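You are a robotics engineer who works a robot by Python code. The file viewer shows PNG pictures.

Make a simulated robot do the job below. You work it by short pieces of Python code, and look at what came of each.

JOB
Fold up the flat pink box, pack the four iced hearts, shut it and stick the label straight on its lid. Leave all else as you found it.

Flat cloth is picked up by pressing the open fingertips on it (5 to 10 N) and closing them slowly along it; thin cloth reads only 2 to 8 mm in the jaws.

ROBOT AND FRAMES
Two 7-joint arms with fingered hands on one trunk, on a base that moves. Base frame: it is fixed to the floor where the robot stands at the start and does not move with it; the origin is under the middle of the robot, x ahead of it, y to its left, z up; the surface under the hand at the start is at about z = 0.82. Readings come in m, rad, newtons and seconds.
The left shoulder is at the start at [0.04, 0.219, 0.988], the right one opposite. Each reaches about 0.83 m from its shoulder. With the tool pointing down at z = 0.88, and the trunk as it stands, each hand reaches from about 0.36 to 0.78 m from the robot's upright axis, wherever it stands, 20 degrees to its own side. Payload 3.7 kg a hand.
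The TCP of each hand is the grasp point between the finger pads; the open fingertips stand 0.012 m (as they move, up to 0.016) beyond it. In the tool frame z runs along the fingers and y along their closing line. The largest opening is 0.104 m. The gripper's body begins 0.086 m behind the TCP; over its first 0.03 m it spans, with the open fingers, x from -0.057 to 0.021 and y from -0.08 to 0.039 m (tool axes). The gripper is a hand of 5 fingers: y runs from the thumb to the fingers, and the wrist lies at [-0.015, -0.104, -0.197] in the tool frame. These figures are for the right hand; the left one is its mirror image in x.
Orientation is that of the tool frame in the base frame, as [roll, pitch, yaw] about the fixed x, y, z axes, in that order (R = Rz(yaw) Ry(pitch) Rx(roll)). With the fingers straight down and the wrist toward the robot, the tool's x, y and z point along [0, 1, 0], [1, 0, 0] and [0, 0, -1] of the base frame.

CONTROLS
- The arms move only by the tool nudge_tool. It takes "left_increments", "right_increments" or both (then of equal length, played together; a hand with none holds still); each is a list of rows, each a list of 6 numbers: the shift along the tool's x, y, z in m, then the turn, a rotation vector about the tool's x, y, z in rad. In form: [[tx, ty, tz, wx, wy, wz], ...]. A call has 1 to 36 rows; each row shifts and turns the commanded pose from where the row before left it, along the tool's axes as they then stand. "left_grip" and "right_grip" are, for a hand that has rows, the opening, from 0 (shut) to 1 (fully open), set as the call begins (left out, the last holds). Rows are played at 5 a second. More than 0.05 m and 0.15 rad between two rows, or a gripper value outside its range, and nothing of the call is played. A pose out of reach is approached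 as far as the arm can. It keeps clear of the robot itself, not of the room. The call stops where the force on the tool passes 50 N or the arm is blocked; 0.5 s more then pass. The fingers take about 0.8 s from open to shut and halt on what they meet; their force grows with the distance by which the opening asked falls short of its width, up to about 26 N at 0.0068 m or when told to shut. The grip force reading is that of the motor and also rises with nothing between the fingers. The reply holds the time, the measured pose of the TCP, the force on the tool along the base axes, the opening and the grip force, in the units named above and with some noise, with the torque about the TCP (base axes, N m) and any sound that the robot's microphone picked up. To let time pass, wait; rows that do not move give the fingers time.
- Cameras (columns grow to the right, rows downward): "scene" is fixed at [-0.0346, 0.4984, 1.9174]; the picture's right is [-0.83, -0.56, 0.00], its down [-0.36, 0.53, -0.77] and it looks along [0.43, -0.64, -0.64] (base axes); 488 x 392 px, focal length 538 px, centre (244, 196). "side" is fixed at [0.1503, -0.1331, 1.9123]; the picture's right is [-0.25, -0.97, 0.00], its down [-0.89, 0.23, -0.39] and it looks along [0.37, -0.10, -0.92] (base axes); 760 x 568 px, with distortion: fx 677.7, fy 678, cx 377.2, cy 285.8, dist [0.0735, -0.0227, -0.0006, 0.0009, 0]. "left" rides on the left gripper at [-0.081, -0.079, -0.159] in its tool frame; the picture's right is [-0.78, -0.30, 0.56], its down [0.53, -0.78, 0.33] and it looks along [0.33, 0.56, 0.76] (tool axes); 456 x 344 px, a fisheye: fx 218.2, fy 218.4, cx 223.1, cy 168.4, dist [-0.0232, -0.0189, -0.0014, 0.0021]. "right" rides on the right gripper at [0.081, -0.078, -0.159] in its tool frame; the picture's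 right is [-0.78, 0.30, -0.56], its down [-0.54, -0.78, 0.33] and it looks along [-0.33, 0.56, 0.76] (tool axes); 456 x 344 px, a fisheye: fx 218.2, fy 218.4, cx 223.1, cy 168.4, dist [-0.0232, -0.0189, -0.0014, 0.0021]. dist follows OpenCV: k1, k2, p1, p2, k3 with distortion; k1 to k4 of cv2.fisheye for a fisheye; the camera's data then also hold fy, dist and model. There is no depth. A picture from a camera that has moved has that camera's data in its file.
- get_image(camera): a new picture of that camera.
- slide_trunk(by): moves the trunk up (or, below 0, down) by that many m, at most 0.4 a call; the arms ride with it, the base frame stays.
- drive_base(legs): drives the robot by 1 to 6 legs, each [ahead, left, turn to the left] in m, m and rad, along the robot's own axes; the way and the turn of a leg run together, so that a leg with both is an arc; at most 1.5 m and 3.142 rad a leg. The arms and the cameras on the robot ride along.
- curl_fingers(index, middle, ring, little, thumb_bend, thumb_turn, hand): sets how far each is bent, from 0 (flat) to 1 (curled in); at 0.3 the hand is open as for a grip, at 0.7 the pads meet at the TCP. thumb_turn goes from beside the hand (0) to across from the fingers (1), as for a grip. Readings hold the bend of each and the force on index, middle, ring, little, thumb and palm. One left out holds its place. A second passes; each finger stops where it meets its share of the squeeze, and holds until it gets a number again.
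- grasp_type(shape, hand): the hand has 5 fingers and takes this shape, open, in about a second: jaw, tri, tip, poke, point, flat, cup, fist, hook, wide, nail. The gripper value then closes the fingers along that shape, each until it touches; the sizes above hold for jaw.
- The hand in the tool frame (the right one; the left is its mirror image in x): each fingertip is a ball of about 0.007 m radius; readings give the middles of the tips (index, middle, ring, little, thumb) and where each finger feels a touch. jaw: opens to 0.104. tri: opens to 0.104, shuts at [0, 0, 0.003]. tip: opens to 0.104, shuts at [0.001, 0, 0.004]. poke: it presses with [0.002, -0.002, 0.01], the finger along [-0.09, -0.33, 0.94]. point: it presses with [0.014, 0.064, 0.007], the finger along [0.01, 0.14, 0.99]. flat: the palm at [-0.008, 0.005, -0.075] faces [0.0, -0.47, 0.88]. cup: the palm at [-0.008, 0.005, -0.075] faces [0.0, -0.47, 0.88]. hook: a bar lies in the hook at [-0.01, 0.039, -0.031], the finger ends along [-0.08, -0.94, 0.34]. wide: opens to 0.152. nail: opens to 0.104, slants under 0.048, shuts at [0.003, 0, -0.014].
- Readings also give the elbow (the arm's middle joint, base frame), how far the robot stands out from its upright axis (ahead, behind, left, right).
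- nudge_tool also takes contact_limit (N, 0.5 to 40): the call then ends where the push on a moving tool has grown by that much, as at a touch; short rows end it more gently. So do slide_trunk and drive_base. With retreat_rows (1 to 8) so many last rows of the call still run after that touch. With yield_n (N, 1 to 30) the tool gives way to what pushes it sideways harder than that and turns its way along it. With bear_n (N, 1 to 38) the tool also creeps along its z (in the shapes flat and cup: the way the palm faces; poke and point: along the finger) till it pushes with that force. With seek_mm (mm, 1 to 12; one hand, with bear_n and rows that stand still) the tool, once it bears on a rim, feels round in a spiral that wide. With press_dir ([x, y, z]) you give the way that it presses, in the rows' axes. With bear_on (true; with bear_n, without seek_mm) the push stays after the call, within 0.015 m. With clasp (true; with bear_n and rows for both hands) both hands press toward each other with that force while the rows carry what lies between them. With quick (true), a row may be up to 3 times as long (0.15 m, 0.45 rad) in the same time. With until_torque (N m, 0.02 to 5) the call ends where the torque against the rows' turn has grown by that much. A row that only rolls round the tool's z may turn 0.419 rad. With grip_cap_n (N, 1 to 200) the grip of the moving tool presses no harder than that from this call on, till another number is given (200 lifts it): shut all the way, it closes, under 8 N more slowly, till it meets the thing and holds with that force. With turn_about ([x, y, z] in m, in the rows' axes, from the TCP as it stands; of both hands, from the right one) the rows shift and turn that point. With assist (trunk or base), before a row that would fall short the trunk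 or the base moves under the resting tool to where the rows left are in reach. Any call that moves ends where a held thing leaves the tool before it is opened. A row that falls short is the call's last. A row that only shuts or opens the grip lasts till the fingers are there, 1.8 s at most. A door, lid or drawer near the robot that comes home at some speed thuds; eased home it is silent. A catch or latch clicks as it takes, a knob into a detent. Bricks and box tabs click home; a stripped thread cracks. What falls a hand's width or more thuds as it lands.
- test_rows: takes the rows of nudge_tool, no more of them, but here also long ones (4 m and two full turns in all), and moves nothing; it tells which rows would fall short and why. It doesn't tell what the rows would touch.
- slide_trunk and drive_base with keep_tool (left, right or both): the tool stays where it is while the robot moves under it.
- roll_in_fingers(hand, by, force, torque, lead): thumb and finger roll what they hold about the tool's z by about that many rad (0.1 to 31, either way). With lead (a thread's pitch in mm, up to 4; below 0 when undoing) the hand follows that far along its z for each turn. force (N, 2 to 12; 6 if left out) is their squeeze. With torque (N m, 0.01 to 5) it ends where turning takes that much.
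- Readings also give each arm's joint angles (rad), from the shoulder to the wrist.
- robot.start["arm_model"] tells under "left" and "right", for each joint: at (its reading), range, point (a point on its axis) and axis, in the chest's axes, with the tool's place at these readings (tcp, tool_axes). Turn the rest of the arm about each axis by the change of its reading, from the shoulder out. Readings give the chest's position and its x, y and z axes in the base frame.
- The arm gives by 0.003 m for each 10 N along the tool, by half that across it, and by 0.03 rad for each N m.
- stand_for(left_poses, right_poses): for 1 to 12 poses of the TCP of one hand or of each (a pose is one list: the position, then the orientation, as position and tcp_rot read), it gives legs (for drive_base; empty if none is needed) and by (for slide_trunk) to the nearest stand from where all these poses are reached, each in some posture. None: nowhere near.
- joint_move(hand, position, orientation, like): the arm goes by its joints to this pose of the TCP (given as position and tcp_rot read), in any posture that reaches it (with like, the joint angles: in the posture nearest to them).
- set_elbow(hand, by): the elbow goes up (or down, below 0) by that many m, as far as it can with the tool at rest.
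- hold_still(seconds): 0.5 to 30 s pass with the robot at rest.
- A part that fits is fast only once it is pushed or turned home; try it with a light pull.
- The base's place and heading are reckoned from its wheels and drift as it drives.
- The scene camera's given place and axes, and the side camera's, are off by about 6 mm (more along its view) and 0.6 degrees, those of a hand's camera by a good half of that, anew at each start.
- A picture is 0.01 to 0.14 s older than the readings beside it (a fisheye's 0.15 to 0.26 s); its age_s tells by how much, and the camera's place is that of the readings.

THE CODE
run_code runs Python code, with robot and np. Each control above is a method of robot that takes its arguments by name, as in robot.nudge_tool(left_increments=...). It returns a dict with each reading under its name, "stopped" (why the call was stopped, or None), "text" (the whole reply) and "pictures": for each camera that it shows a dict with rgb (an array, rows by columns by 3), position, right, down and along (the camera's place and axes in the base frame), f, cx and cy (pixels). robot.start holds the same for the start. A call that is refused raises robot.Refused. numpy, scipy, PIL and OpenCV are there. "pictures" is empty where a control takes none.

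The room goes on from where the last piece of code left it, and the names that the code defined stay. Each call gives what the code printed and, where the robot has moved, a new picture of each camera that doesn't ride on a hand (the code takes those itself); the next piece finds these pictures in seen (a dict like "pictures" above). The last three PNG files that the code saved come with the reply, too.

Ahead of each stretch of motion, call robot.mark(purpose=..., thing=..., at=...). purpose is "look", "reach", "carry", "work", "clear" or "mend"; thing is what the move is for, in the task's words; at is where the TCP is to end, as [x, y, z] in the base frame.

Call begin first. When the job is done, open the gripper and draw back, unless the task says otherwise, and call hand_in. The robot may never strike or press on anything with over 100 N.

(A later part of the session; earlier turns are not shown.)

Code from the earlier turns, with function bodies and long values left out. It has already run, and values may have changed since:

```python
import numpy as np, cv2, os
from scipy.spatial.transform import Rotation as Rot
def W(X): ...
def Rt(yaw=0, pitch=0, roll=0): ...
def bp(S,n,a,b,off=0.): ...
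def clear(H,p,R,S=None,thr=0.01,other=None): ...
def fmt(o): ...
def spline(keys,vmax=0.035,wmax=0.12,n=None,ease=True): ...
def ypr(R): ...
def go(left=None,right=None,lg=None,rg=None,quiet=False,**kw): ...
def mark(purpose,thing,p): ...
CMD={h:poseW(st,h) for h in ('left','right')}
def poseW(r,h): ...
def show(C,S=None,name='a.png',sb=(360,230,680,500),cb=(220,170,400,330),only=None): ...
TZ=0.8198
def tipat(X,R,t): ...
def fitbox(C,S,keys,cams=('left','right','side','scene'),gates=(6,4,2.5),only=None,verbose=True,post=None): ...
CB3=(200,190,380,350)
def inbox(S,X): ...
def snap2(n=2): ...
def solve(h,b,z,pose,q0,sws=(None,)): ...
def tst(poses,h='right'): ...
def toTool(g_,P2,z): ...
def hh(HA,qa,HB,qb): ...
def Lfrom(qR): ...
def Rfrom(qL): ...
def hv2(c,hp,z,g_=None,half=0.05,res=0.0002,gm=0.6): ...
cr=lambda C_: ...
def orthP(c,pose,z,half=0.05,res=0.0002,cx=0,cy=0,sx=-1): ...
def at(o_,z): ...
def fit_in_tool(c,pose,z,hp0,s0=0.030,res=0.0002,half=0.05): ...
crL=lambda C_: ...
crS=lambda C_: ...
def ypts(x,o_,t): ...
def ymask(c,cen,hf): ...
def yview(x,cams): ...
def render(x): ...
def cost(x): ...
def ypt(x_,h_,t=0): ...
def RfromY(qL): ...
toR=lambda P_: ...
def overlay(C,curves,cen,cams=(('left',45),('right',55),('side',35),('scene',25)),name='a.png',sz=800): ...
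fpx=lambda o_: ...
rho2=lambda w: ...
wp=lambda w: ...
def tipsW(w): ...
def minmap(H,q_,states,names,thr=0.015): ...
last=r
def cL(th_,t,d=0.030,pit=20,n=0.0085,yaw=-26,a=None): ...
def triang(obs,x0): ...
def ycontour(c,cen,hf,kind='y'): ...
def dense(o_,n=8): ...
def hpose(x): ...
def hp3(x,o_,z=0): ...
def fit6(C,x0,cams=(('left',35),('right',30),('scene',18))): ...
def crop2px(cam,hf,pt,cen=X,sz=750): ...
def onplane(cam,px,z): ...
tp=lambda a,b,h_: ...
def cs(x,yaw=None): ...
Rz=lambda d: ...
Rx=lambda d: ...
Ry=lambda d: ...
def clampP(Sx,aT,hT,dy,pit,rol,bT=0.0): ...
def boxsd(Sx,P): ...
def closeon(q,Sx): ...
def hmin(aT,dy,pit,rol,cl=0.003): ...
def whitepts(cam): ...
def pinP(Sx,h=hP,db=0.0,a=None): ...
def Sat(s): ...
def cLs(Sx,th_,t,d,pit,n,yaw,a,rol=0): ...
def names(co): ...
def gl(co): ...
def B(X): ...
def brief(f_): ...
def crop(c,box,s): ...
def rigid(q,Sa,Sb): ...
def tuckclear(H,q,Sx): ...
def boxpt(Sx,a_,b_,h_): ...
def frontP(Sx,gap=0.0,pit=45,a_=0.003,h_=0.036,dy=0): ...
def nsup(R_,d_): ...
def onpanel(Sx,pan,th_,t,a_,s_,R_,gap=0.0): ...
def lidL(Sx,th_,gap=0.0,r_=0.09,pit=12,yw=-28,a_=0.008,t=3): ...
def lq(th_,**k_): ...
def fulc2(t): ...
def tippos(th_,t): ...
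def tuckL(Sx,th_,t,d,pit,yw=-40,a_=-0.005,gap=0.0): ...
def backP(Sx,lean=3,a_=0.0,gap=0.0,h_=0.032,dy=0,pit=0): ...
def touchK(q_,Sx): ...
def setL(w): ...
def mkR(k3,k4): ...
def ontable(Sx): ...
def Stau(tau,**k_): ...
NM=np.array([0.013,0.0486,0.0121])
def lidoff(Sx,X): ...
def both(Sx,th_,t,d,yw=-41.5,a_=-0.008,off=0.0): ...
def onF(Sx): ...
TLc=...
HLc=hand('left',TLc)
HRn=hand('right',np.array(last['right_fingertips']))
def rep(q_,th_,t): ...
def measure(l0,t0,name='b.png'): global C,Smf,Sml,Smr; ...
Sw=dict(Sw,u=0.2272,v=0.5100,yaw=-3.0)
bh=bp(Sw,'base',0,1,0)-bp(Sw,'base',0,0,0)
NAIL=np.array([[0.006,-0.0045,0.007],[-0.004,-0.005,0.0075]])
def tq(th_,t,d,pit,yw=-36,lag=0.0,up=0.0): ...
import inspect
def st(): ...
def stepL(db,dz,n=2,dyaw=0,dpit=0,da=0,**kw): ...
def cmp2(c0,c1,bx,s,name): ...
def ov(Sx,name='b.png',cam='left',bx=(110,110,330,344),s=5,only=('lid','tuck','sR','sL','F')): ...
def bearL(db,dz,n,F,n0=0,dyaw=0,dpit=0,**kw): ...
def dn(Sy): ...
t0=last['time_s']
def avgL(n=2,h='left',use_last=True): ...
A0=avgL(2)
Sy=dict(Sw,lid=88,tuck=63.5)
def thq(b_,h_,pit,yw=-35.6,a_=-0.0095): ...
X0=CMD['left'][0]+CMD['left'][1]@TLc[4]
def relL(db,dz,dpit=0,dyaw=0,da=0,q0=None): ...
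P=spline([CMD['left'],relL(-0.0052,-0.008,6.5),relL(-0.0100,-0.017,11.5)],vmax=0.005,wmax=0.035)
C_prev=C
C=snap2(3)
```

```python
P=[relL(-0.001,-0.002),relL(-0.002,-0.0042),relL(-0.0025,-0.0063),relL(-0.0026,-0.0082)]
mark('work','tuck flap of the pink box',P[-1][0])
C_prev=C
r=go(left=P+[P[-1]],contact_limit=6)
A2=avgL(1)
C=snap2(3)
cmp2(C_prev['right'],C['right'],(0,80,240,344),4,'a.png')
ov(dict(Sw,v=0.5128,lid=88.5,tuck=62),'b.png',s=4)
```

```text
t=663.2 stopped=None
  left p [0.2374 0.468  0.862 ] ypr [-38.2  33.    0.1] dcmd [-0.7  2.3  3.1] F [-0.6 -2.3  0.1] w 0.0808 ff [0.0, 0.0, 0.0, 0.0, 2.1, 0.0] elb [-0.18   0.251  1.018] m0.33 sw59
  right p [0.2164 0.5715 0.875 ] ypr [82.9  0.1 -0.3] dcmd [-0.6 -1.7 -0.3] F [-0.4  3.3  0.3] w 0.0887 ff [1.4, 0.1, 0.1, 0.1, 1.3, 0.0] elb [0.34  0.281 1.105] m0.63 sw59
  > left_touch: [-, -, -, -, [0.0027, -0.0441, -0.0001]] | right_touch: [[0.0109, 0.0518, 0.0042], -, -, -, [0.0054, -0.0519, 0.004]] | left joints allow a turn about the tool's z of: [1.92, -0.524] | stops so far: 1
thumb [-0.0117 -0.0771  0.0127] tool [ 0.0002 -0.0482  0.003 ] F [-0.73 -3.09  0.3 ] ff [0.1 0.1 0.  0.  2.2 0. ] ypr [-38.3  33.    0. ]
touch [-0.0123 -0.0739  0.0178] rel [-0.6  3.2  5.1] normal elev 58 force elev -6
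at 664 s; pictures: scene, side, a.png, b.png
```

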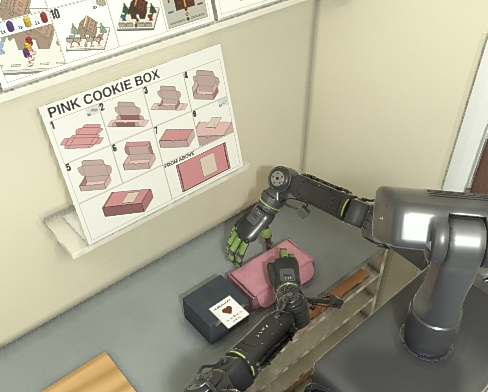

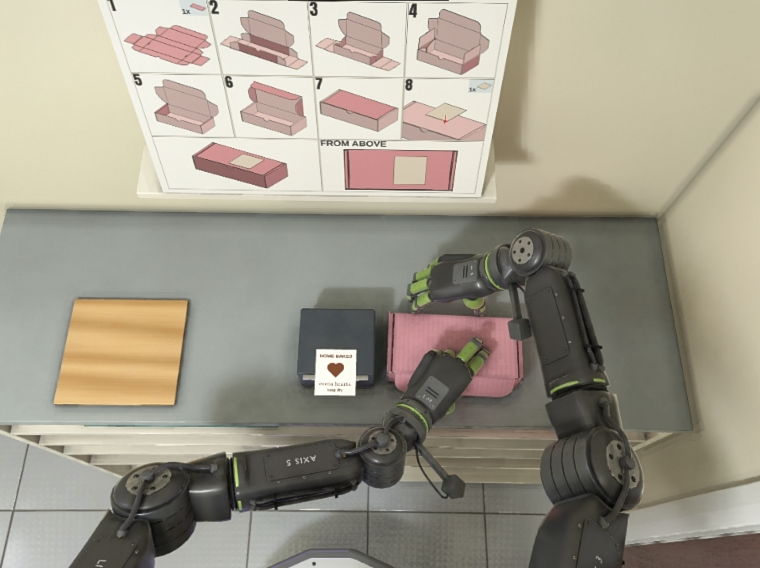

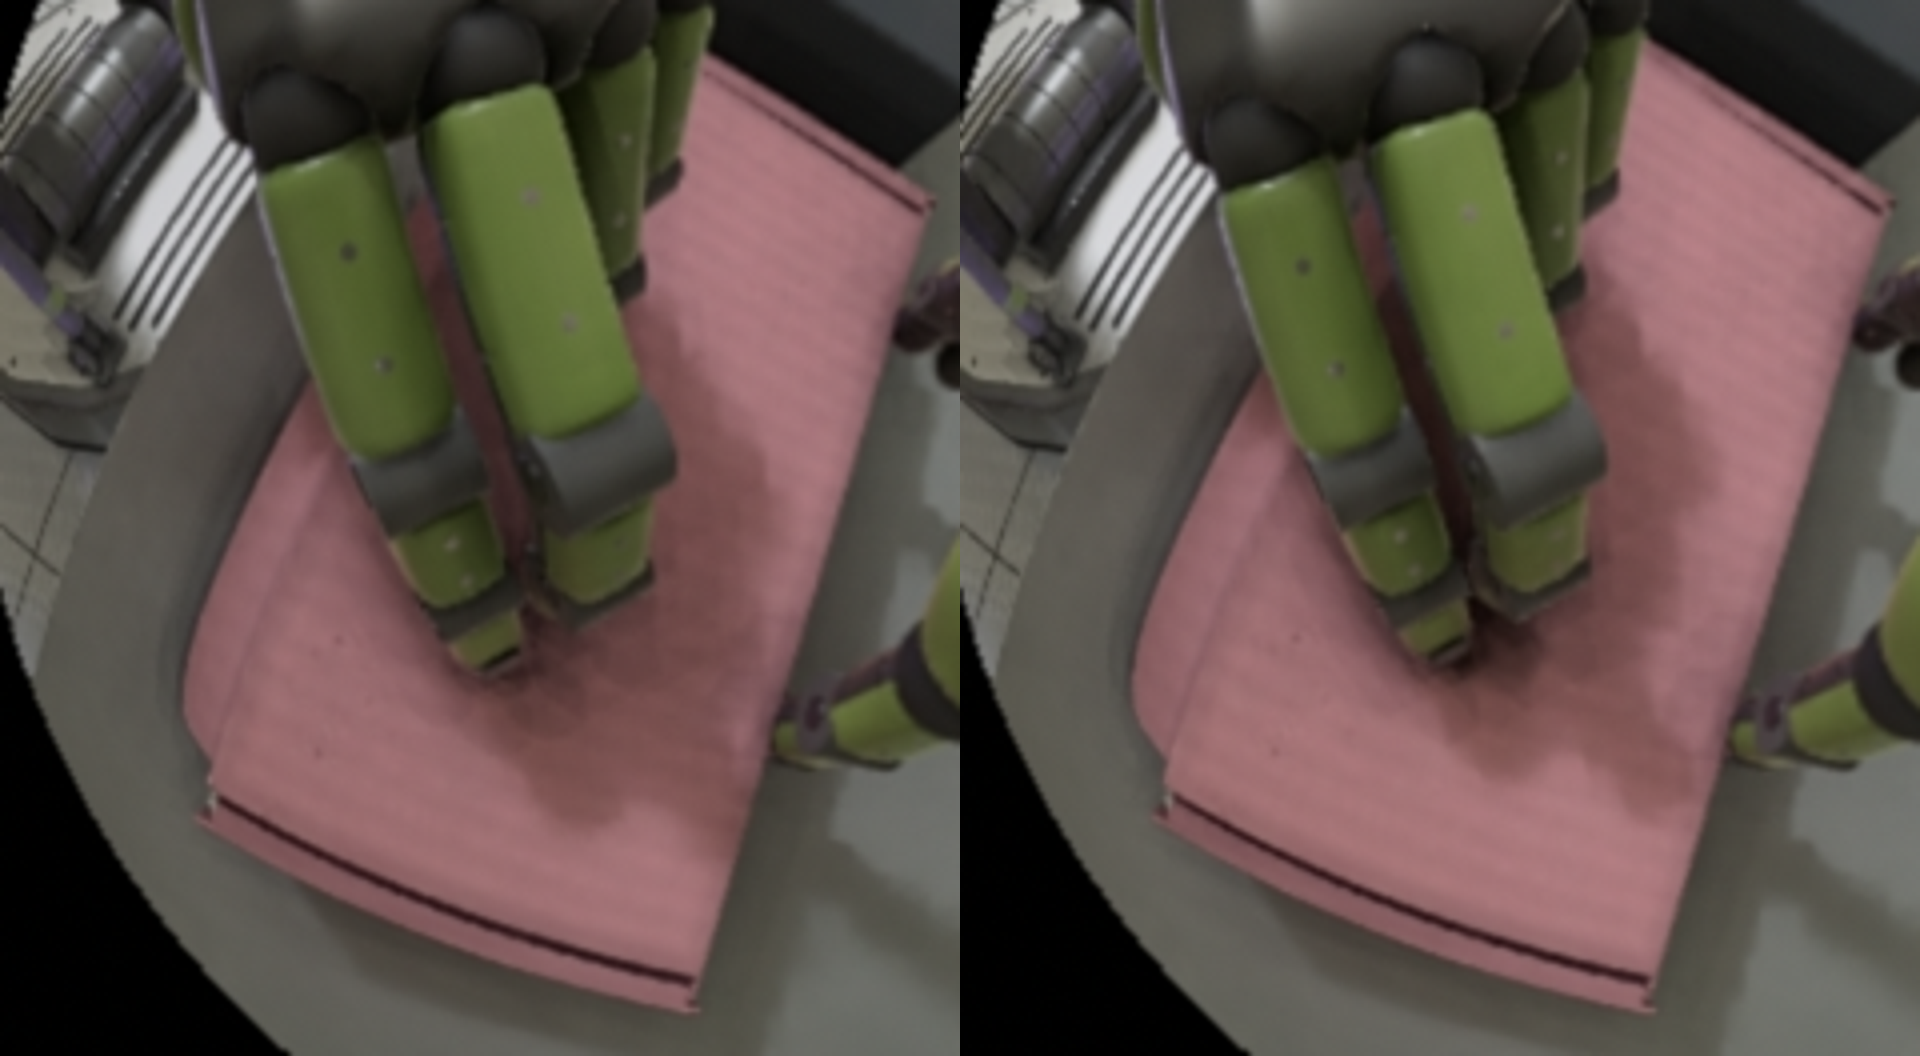

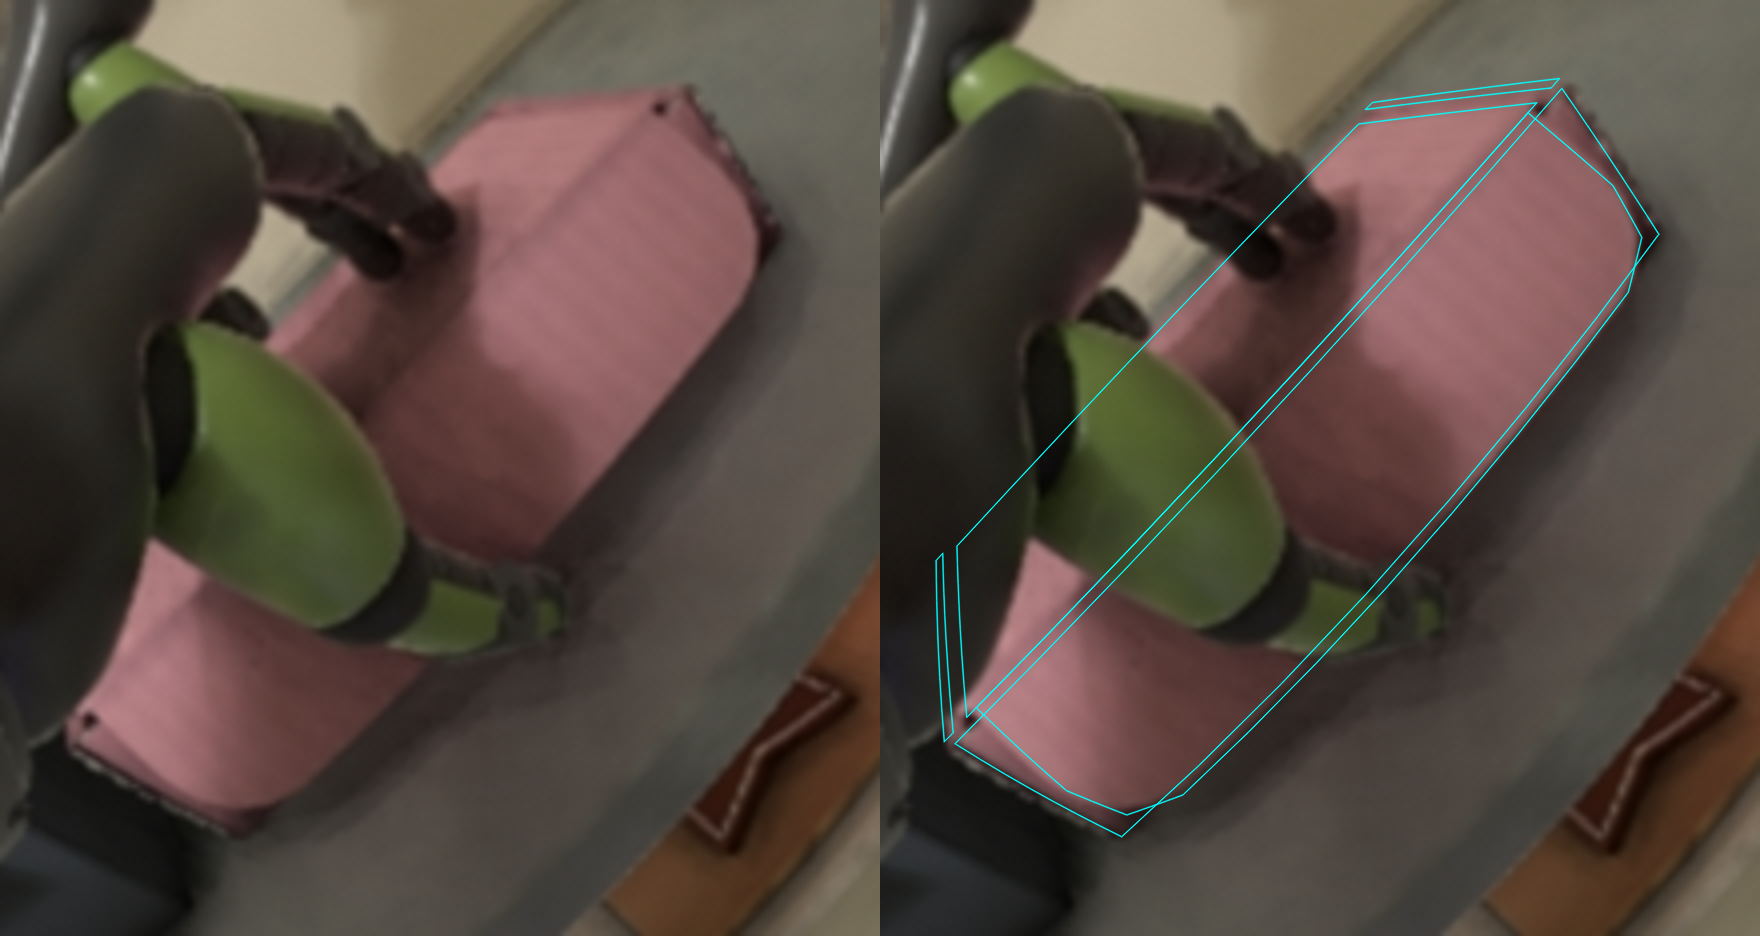

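```python
from scipy.optimize import fsolve
DV=-0.0015
def tipang(b_,h_):
    f=lambda x:(inbox(Sw,bp(dict(Sw,lid=x[0],tuck=x[1]),'tuck',0,0.2452,-0.0008))[1:]+[DV,0]-[b_,h_])*100
    return fsolve(f,[75,80])
print(tipang(-0.0739,0.0178),tipang(-0.0739,0.016))
def thq(b_,h_,pit,yw,a_=-0.0115,rl=0): return tipat(boxpt(Sw,a_,b_,h_+0.0008),Rt(Sw['yaw']+yw,pit,rl),TLc[4])
qRn=poseW(last,'right')
for yw in (-50,-60):
  print('yaw',yw)
  for b_,h_ in [(-0.0735,0.015),(-0.069,0.019),(-0.066,0.027),(-0.0655,0.04),(-0.065,0.052),(-0.063,0.0605),(-0.052,0.061)]:
    an=tipang(b_+0.004,h_+0.004); Sy=dict(Sw,v=Sw['v']+DV,lid=an[0],tuck=an[1])
    for pit in range(10,50):
        q_=thq(b_,h_,pit,yw); cl=clear(HLc,*q_,Sy,0.012)
        m_=[v for k_,v in cl.items() if k_[0] in('lid','tuck','wL','wR') and k_[1]!='thumb']
        if not m_ or min(m_)>0.005: break
    print((b_,h_),an.round(1),'pit',pit,'elev %.0f'%np.degrees(np.arctan(np.tan(np.radians(pit))*np.cos(np.radians(yw)))),'hh',hh(HRn,qRn,HLc,q_)[0],fmt(cl))
```

```text
[85.842  62.1123] [86.8449 61.2545]
yaw -50
(-0.0735, 0.015) [83.8 70.2] pit 36 elev 25 hh 51.3 counter/thumb:9 lid/index:6 lid/middle:7 lid/ring:9 lid/ring1:9 tuck/thumb:-2
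(-0.069, 0.019) [80.5 78.7] pit 36 elev 25 hh 46.7 F/thumb:8 lid/index:6 lid/middle:7 lid/ring:9 lid/ring1:9 tuck/thumb:-2
(-0.066, 0.027) [75.5 85.5] pit 35 elev 24 hh 42.8 F/thumb:5 lid/index:6 lid/middle:9 lid/ring:10 lid/ring1:10 tuck/thumb:-2
(-0.0655, 0.04) [68.4 88.1] pit 32 elev 22 hh 40.5 F/thumb:5 lid/index:5 lid/middle:10 lid/ring:11 lid/ring1:11 tuck/thumb:-2
(-0.065, 0.052) [62.1 88.8] pit 30 elev 20 hh 39.6 F/thumb:5 lid/index:5 lid/middle:11 tuck/thumb:-2
(-0.063, 0.0605) [57.3 90.4] pit 29 elev 20 hh 35.2 F/thumb:7 lid/index:6 tuck/index:12 tuck/thumb:-2
(-0.052, 0.061) [ 54.2 104.9] pit 26 elev 17 hh 25.4 F/thumb:3 lid/index:5 tuck/thumb:-2
yaw -60
(-0.0735, 0.015) [83.8 70.2] pit 37 elev 21 hh 56.9 counter/thumb:9 lid/index:6 lid/middle:7 lid/ring:9 lid/ring1:9 tuck/index:7 tuck/thumb:-2
(-0.069, 0.019) [80.5 78.7] pit 38 elev 21 hh 52.7 F/thumb:8 lid/index:6 lid/middle:8 lid/ring:9 lid/ring1:9 tuck/index:8 tuck/thumb:-2
(-0.066, 0.027) [75.5 85.5] pit 37 elev 21 hh 48.2 F/thumb:5 lid/index:6 lid/middle:9 lid/ring:10 lid/ring1:10 tuck/index:8 tuck/thumb:-2
(-0.0655, 0.04) [68.4 88.1] pit 36 elev 20 hh 46.7 F/thumb:5 lid/index:5 lid/middle:11 lid/ring:12 lid/ring1:12 tuck/index:6 tuck/thumb:-2
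(-0.065, 0.052) [62.1 88.8] pit 36 elev 20 hh 46.1 F/thumb:5 lid/index:6 tuck/index:6 tuck/thumb:-2
(-0.063, 0.0605) [57.3 90.4] pit 35 elev 19 hh 40.4 F/thumb:7 lid/index:5 tuck/index:5 tuck/thumb:-2
(-0.052, 0.061) [ 54.2 104.9] pit 35 elev 19 hh 32.4 F/thumb:3 lid/index:6 tuck/index:6 tuck/thumb:-2
at 664 s; pictures: none, as the robot has not moved
```

```python
X0=CMD['left'][0]+CMD['left'][1]@TLc[4]; print('cmd',inbox(Sw,X0),'act',A2['X'])
# offset between my command book and the measured thumb, taken for a rising move
OFF=np.array([0.0,-0.0015,0.001])
def thc(b_,h_,pit,yw): return thq(b_+OFF[1],h_+OFF[2],pit,yw,a_=-0.0105)
keys=[thc(-0.0735,0.0150,34,-41),thc(-0.069,0.0195,35,-47),thc(-0.066,0.028,34.5,-52)]
P=spline([CMD['left']]+keys,vmax=0.004,wmax=0.045)
print(len(P),tst(P,'left')[:60])
mark('work','tuck flap of the pink box',P[-1][0])
C_prev=C
r=go(left=P+[P[-1]],contact_limit=6)
A3=avgL(0)
C=snap2(3)
an=tipang(*A3['T'][1:]) if A3['touch'] is not None else (75,85); print(an)
cmp2(C_prev['right'],C['right'],(0,80,240,344),4,'a.png')
ov(dict(Sw,v=0.5128,lid=an[0],tuck=an[1]),'b.png',s=4)
```

```text
cmd [-0.0102 -0.0795  0.0093] act [-0.0117 -0.0771  0.0127]
8 every row is in reach
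left fingertips at the last pose, as n
t=665.9 stopped=None
  left p [0.2445 0.4715 0.8802] ypr [-53.9  34.5  -0.2] dcmd [-0.7  2.   0.5] F [-0.4 -1.5  0. ] w 0.0793 ff [0.0, 0.1, 0.0, 0.1, 1.5, 0.1] elb [-0.202  0.281  1.055] m0.40 sw71
  right p [0.2165 0.5714 0.8746] ypr [82.9  0.1 -0.3] dcmd [-0.5 -1.8 -0.7] F [-0.   2.4 -0.6] w 0.0887 ff [1.0, 0.0, 0.1, 0.1, 1.3, 0.0] elb [0.34  0.281 1.105] m0.63 sw59
  > left_touch: [-, -, -, -, [0.0046, -0.0434, -0.0017]] | right_touch: [[0.0118, 0.0517, 0.0036], -, -, -, [0.0059, -0.0521, 0.0043]] | left joints allow a turn about the tool's z of: [1.571, -0.873] | stops so far: 1
thumb [-0.0112 -0.0646  0.0303] tool [ 0.0005 -0.0472  0.0032] F [-0.44 -1.46  0.  ] ff [0.  0.1 0.  0.1 1.5 0.1] ypr [-53.9  34.5  -0.2]
touch [-0.0134 -0.0611  0.0365] rel [-2.3  3.4  6.2] normal elev 61 force elev -0
[72.3964 87.789 ]
at 666 s; pictures: scene, side, a.png, b.png
```

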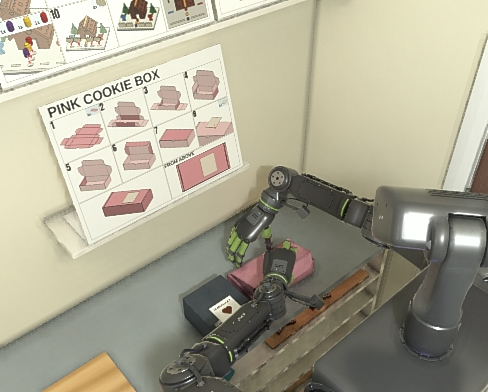

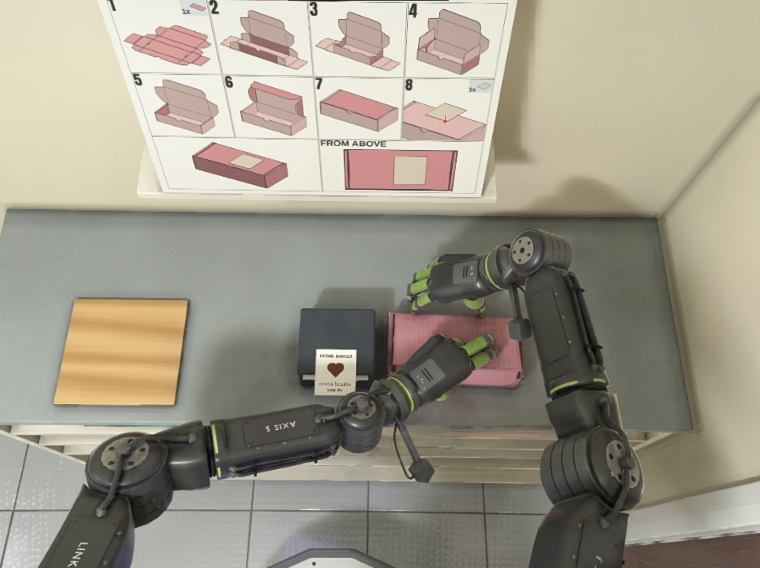

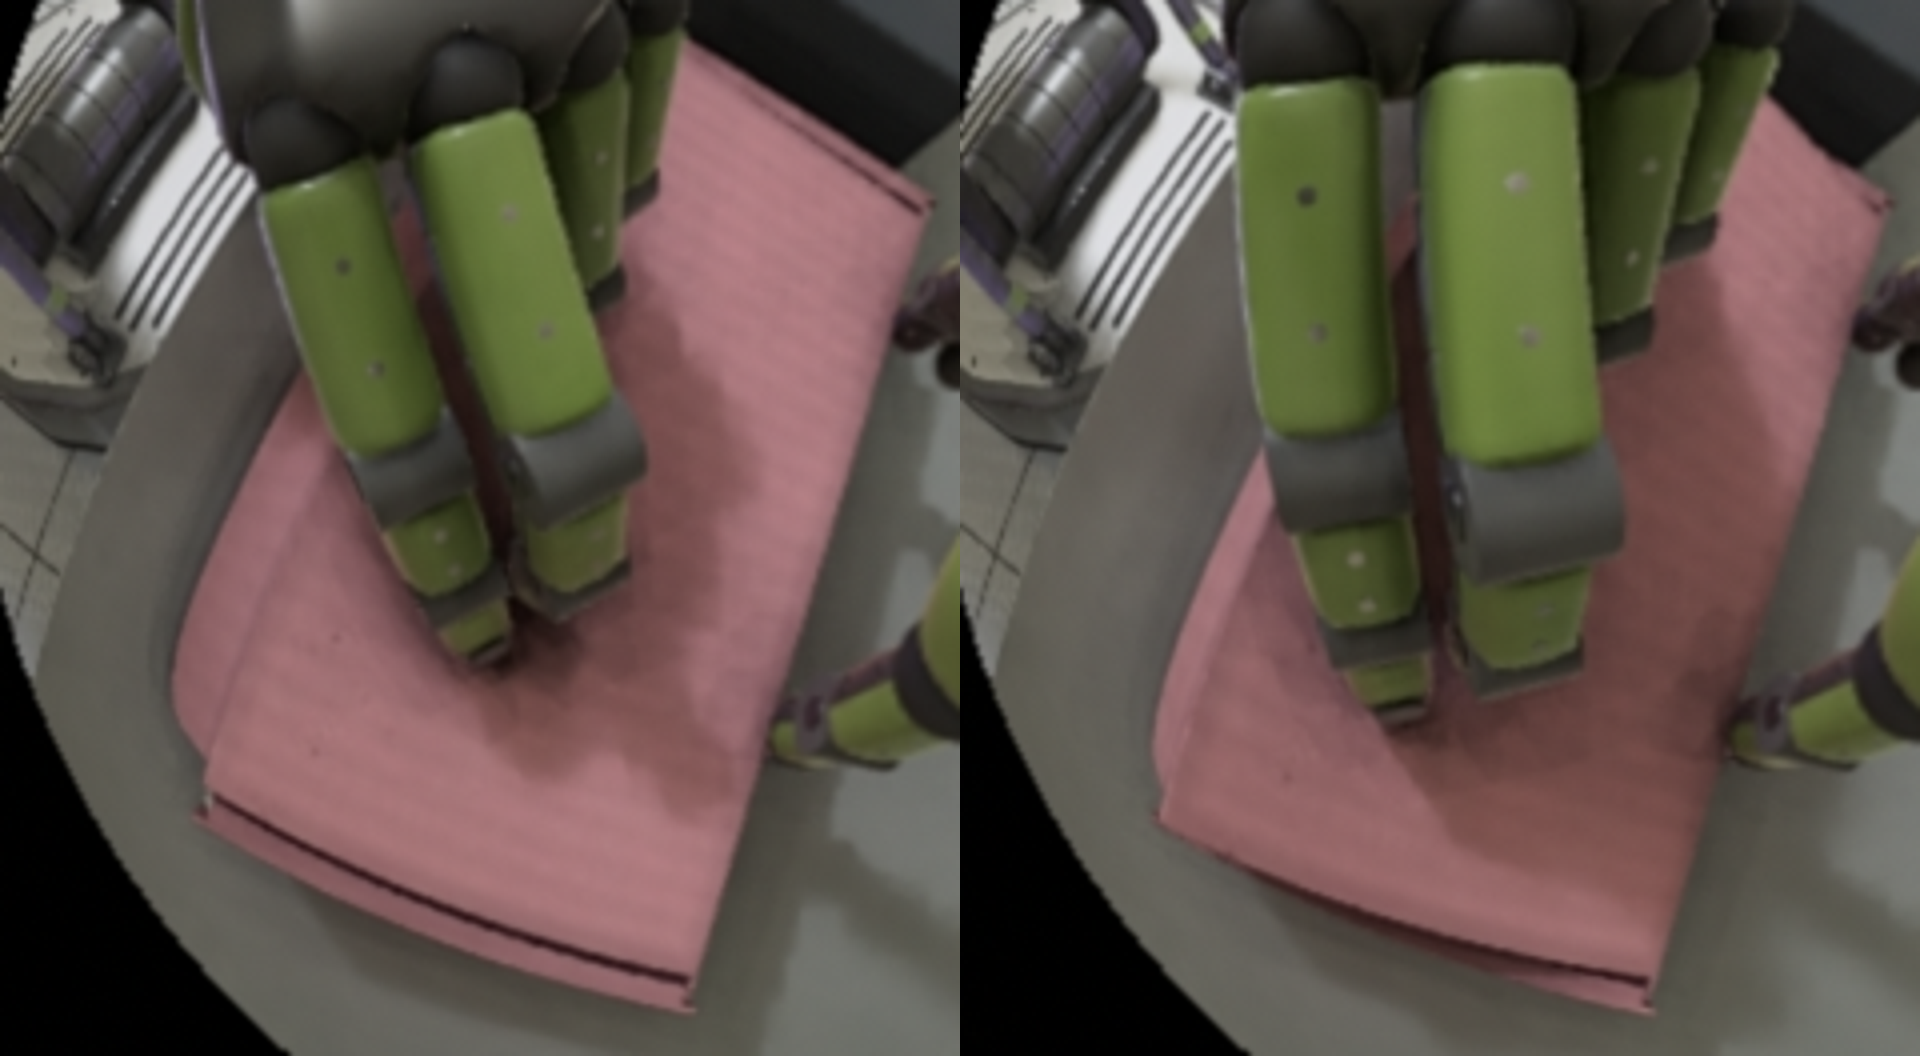

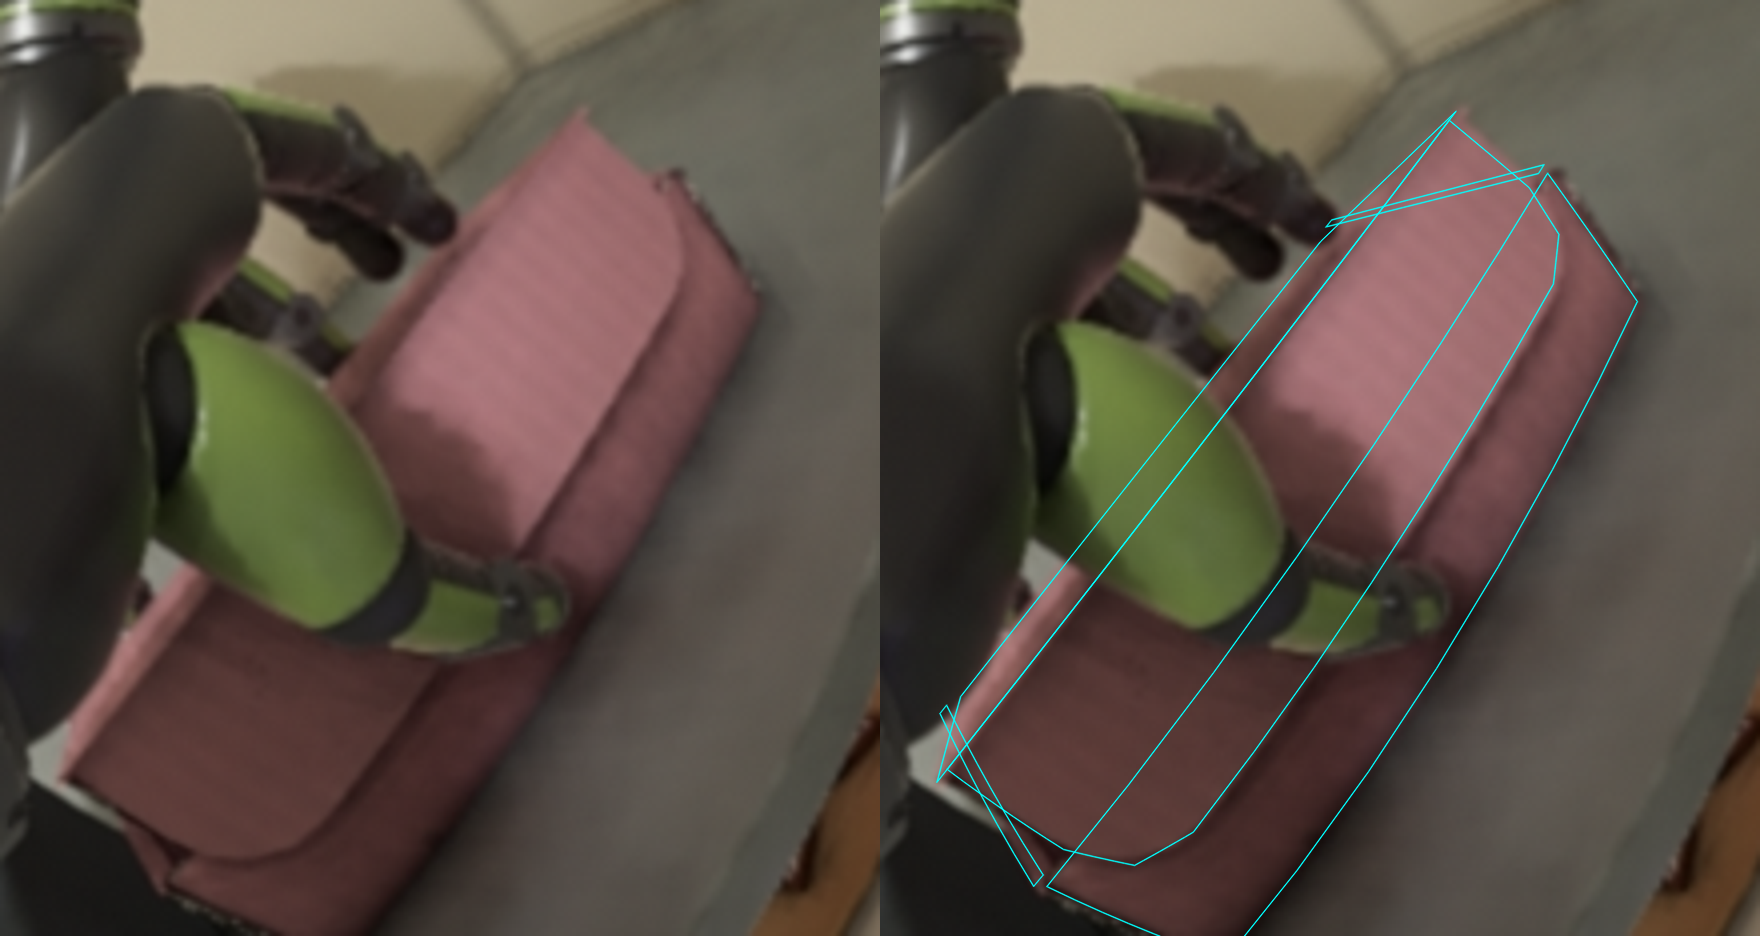

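```python
Sml=fitbox(C,dict(Sw,v=0.5115,lid=72.4,tuck=87.5),['u','v','yaw','lid','tuck'],('left',),gates=(3,2),verbose=False)
print({k_:round(float(Sml[k_]),4) for k_ in('u','v','yaw','lid','tuck')})
DV=-0.0028
print('F top',inbox(Sw,bp(Sw,'F',0,-0.1008,0)),inbox(Sw,bp(Sw,'F',0,-0.1008,-0.0008)),inbox(Sw,bp(Sw,'F',0,-0.1008,0.0008)))
yw=-52
for b_,h_ in [(-0.0646,0.0303),(-0.0658,0.04),(-0.0658,0.050),(-0.064,0.058),(-0.060,0.0608),(-0.055,0.0612)]:
    an=tipang(b_+0.0034,h_+0.0062); Sy=dict(Sw,v=Sw['v']+DV,lid=an[0],tuck=an[1])
    for pit in np.arange(10,50,0.5):
        q_=thq(b_,h_,pit,yw); cl=clear(HLc,*q_,Sy,0.012)
        m_=[v for k_,v in cl.items() if k_[0] in('lid','tuck','wL','wR') and k_[1]!='thumb']
        if not m_ or min(m_)>0.003: break
    nl=[inbox(Sw,q_[0]+q_[1]@(TLc[4]+x_)).round(4).tolist() for x_ in NAIL]
    print((b_,h_),an.round(1),'pit',pit,'hh',hh(HRn,qRn,HLc,q_)[0],fmt(cl),nl)
ov(Sml,'b.png',s=4)
```

```text
{'u': 0.2313, 'v': 0.5147, 'yaw': -3.8, 'lid': 72.5, 'tuck': 84.6}
F top [ 0.     -0.0511  0.0493] [ 0.     -0.0519  0.0493] [ 0.     -0.0503  0.0493]
(-0.0646, 0.0303) [72.1 89.5] pit 34.0 hh 43.1 F/thumb:3 lid/index:4 lid/middle:7 lid/ring:9 lid/ring1:9 tuck/thumb:-2 [[-0.015, -0.0598, 0.022], [-0.009, -0.0677, 0.0213]]
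(-0.0658, 0.04) [67.2 88.8] pit 32.0 hh 43.3 F/thumb:4 lid/index:3 lid/middle:8 lid/ring:10 lid/ring1:10 tuck/thumb:-2 [[-0.0153, -0.0611, 0.0317], [-0.0092, -0.0691, 0.031]]
(-0.0658, 0.05) [62.1 88.6] pit 30.5 hh 43.0 F/thumb:4 lid/index:3 lid/middle:9 lid/ring:11 lid/ring1:11 tuck/index:11 tuck/thumb:-2 [[-0.0154, -0.0613, 0.0417], [-0.0094, -0.0693, 0.041]]
(-0.064, 0.058) [57.6 90. ] pit 29.5 hh 39.2 F/thumb:5 lid/index:3 lid/middle:10 lid/ring:11 lid/ring1:11 tuck/index:9 tuck/ring:12 tuck/thumb:-2 [[-0.0156, -0.0596, 0.0497], [-0.0096, -0.0676, 0.049]]
(-0.06, 0.0608) [55.  94.9] pit 28.5 hh 34.3 F/thumb:5 lid/index:3 lid/middle:11 lid/ring:11 lid/ring1:11 tuck/index:10 tuck/thumb:-2 [[-0.0157, -0.0557, 0.0525], [-0.0097, -0.0637, 0.0518]]
(-0.055, 0.0612) [ 53.4 101.4] pit 27.5 hh 29.8 F/thumb:4 lid/index:3 lid/middle:11 lid/ring:12 lid/ring1:12 tuck/thumb:-2 [[-0.0158, -0.0507, 0.0529], [-0.0098, -0.0588, 0.0522]]
at 666 s; pictures: b.png
```

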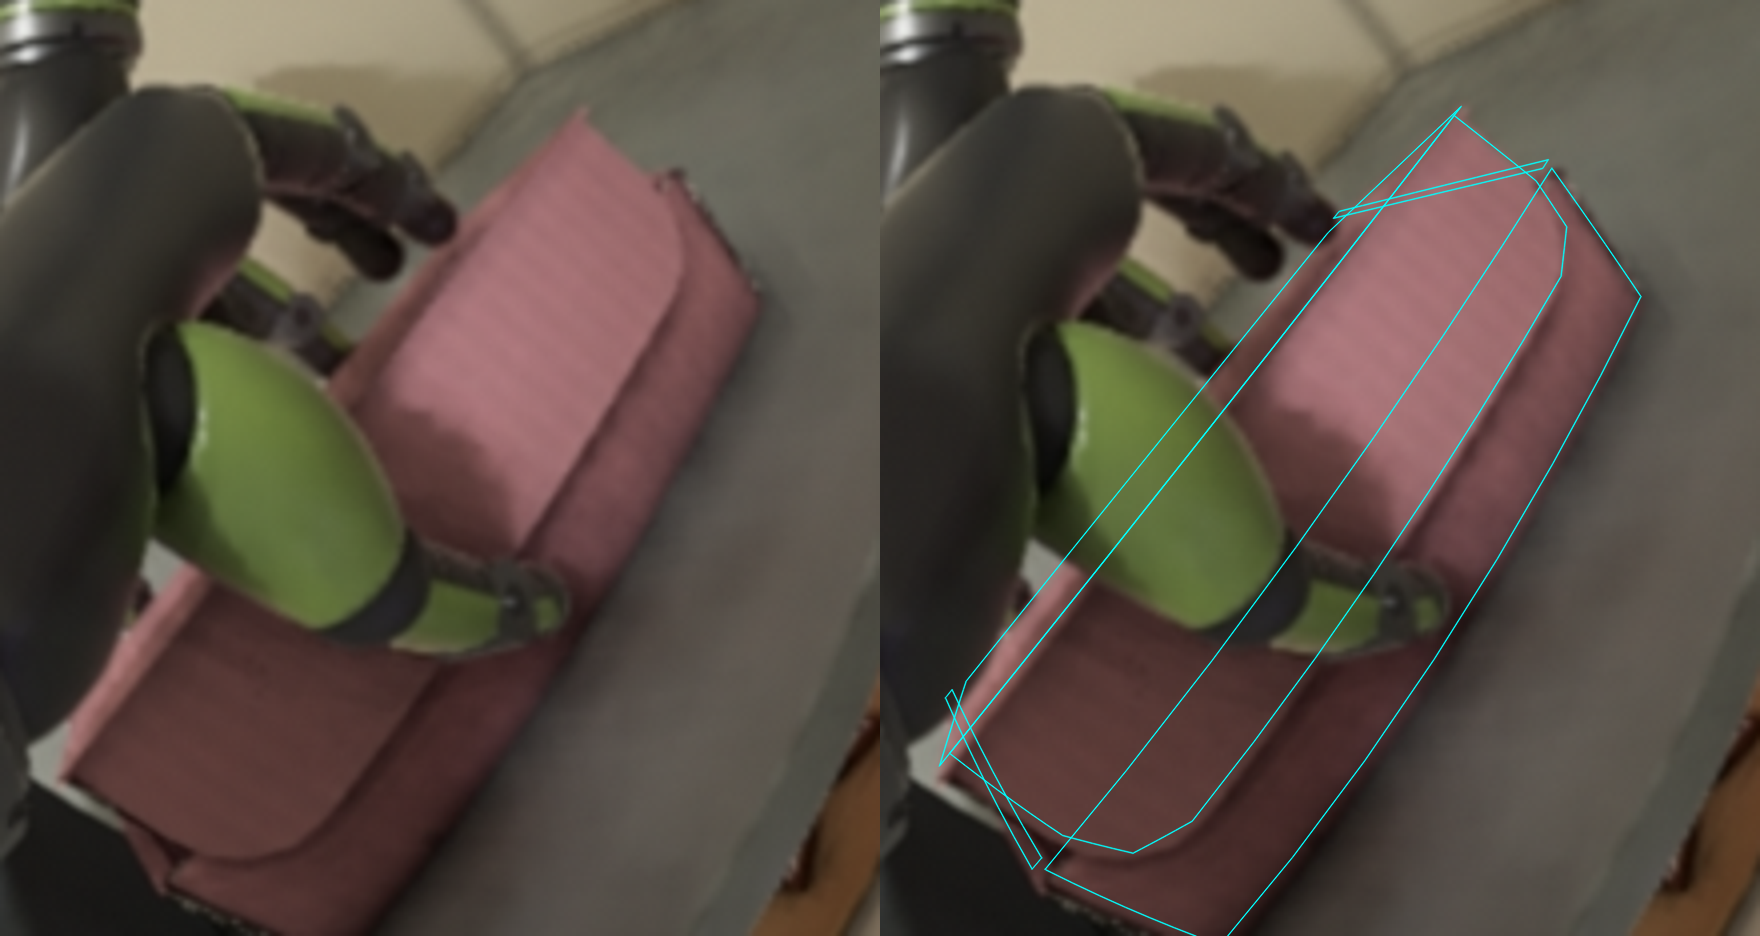

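```python
OFF=np.array([0.0,-0.0027,-0.0005])
keys=[thc(-0.0657,0.040,32.5,-52),thc(-0.0658,0.050,31,-52),thc(-0.0640,0.0578,30,-52),thc(-0.060,0.0605,29,-52),thc(-0.0548,0.0610,28,-52)]
P=spline([CMD['left']]+keys,vmax=0.005,wmax=0.045)
print(len(P),tst(P,'left')[:30])
mark('work','tuck flap of the pink box',P[-1][0])
C_prev=C
r=go(left=P+[P[-1]],contact_limit=5)
A4=avgL(0)
C=snap2(3)
an=tipang(*A4['T'][1:]) if A4['touch'] is not None else (54,101); print(an)
S4=dict(Sw,v=0.5115,lid=an[0],tuck=an[1])
show(C,S4,'a.png',(330,240,650,510),CB3)
ov(S4,'b.png',bx=(110,90,330,344),s=4)
```

```text
9 every row is in reach
left fin
t=668.0 stopped=None
  left p [0.2484 0.4825 0.909 ] ypr [-54.   28.    0.2] dcmd [0.2 1.2 2.3] F [-0.8 -2.3  0.8] w 0.081 ff [0.6, 0.0, 0.0, 0.1, 1.9, 0.0] elb [-0.192  0.314  1.108] m0.36 sw83
  right p [0.2165 0.5715 0.8745] ypr [82.9  0.1 -0.2] dcmd [-0.5 -1.7 -0.8] F [-0.1  2.4 -0.3] w 0.0887 ff [0.9, 0.1, 0.0, 0.0, 1.0, 0.0] elb [0.34  0.281 1.105] m0.63 sw59
  > left_touch: [[-0.0125, 0.0435, 0.0067], -, -, -, [0.0041, -0.045, -0.012]] | right_touch: [[0.0118, 0.0501, 0.0052], -, -, -, [0.0053, -0.0521, 0.005]] | left joints allow a turn about the tool's z of: [1.222, -1.047] | stops so far: 1
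thumb [-0.0104 -0.0556  0.0643] tool [ 0.0005 -0.0471  0.0023] F [-0.84 -2.29  0.8 ] ff [0.6 0.  0.  0.1 1.9 0. ] ypr [-54.   28.    0.2]
touch [-0.0164 -0.0558  0.0779] rel [-6.1 -0.2 13.6] normal elev 91 force elev -19
[49.5642 92.7939]
at 668 s; pictures: scene, side, a.png, b.png
```

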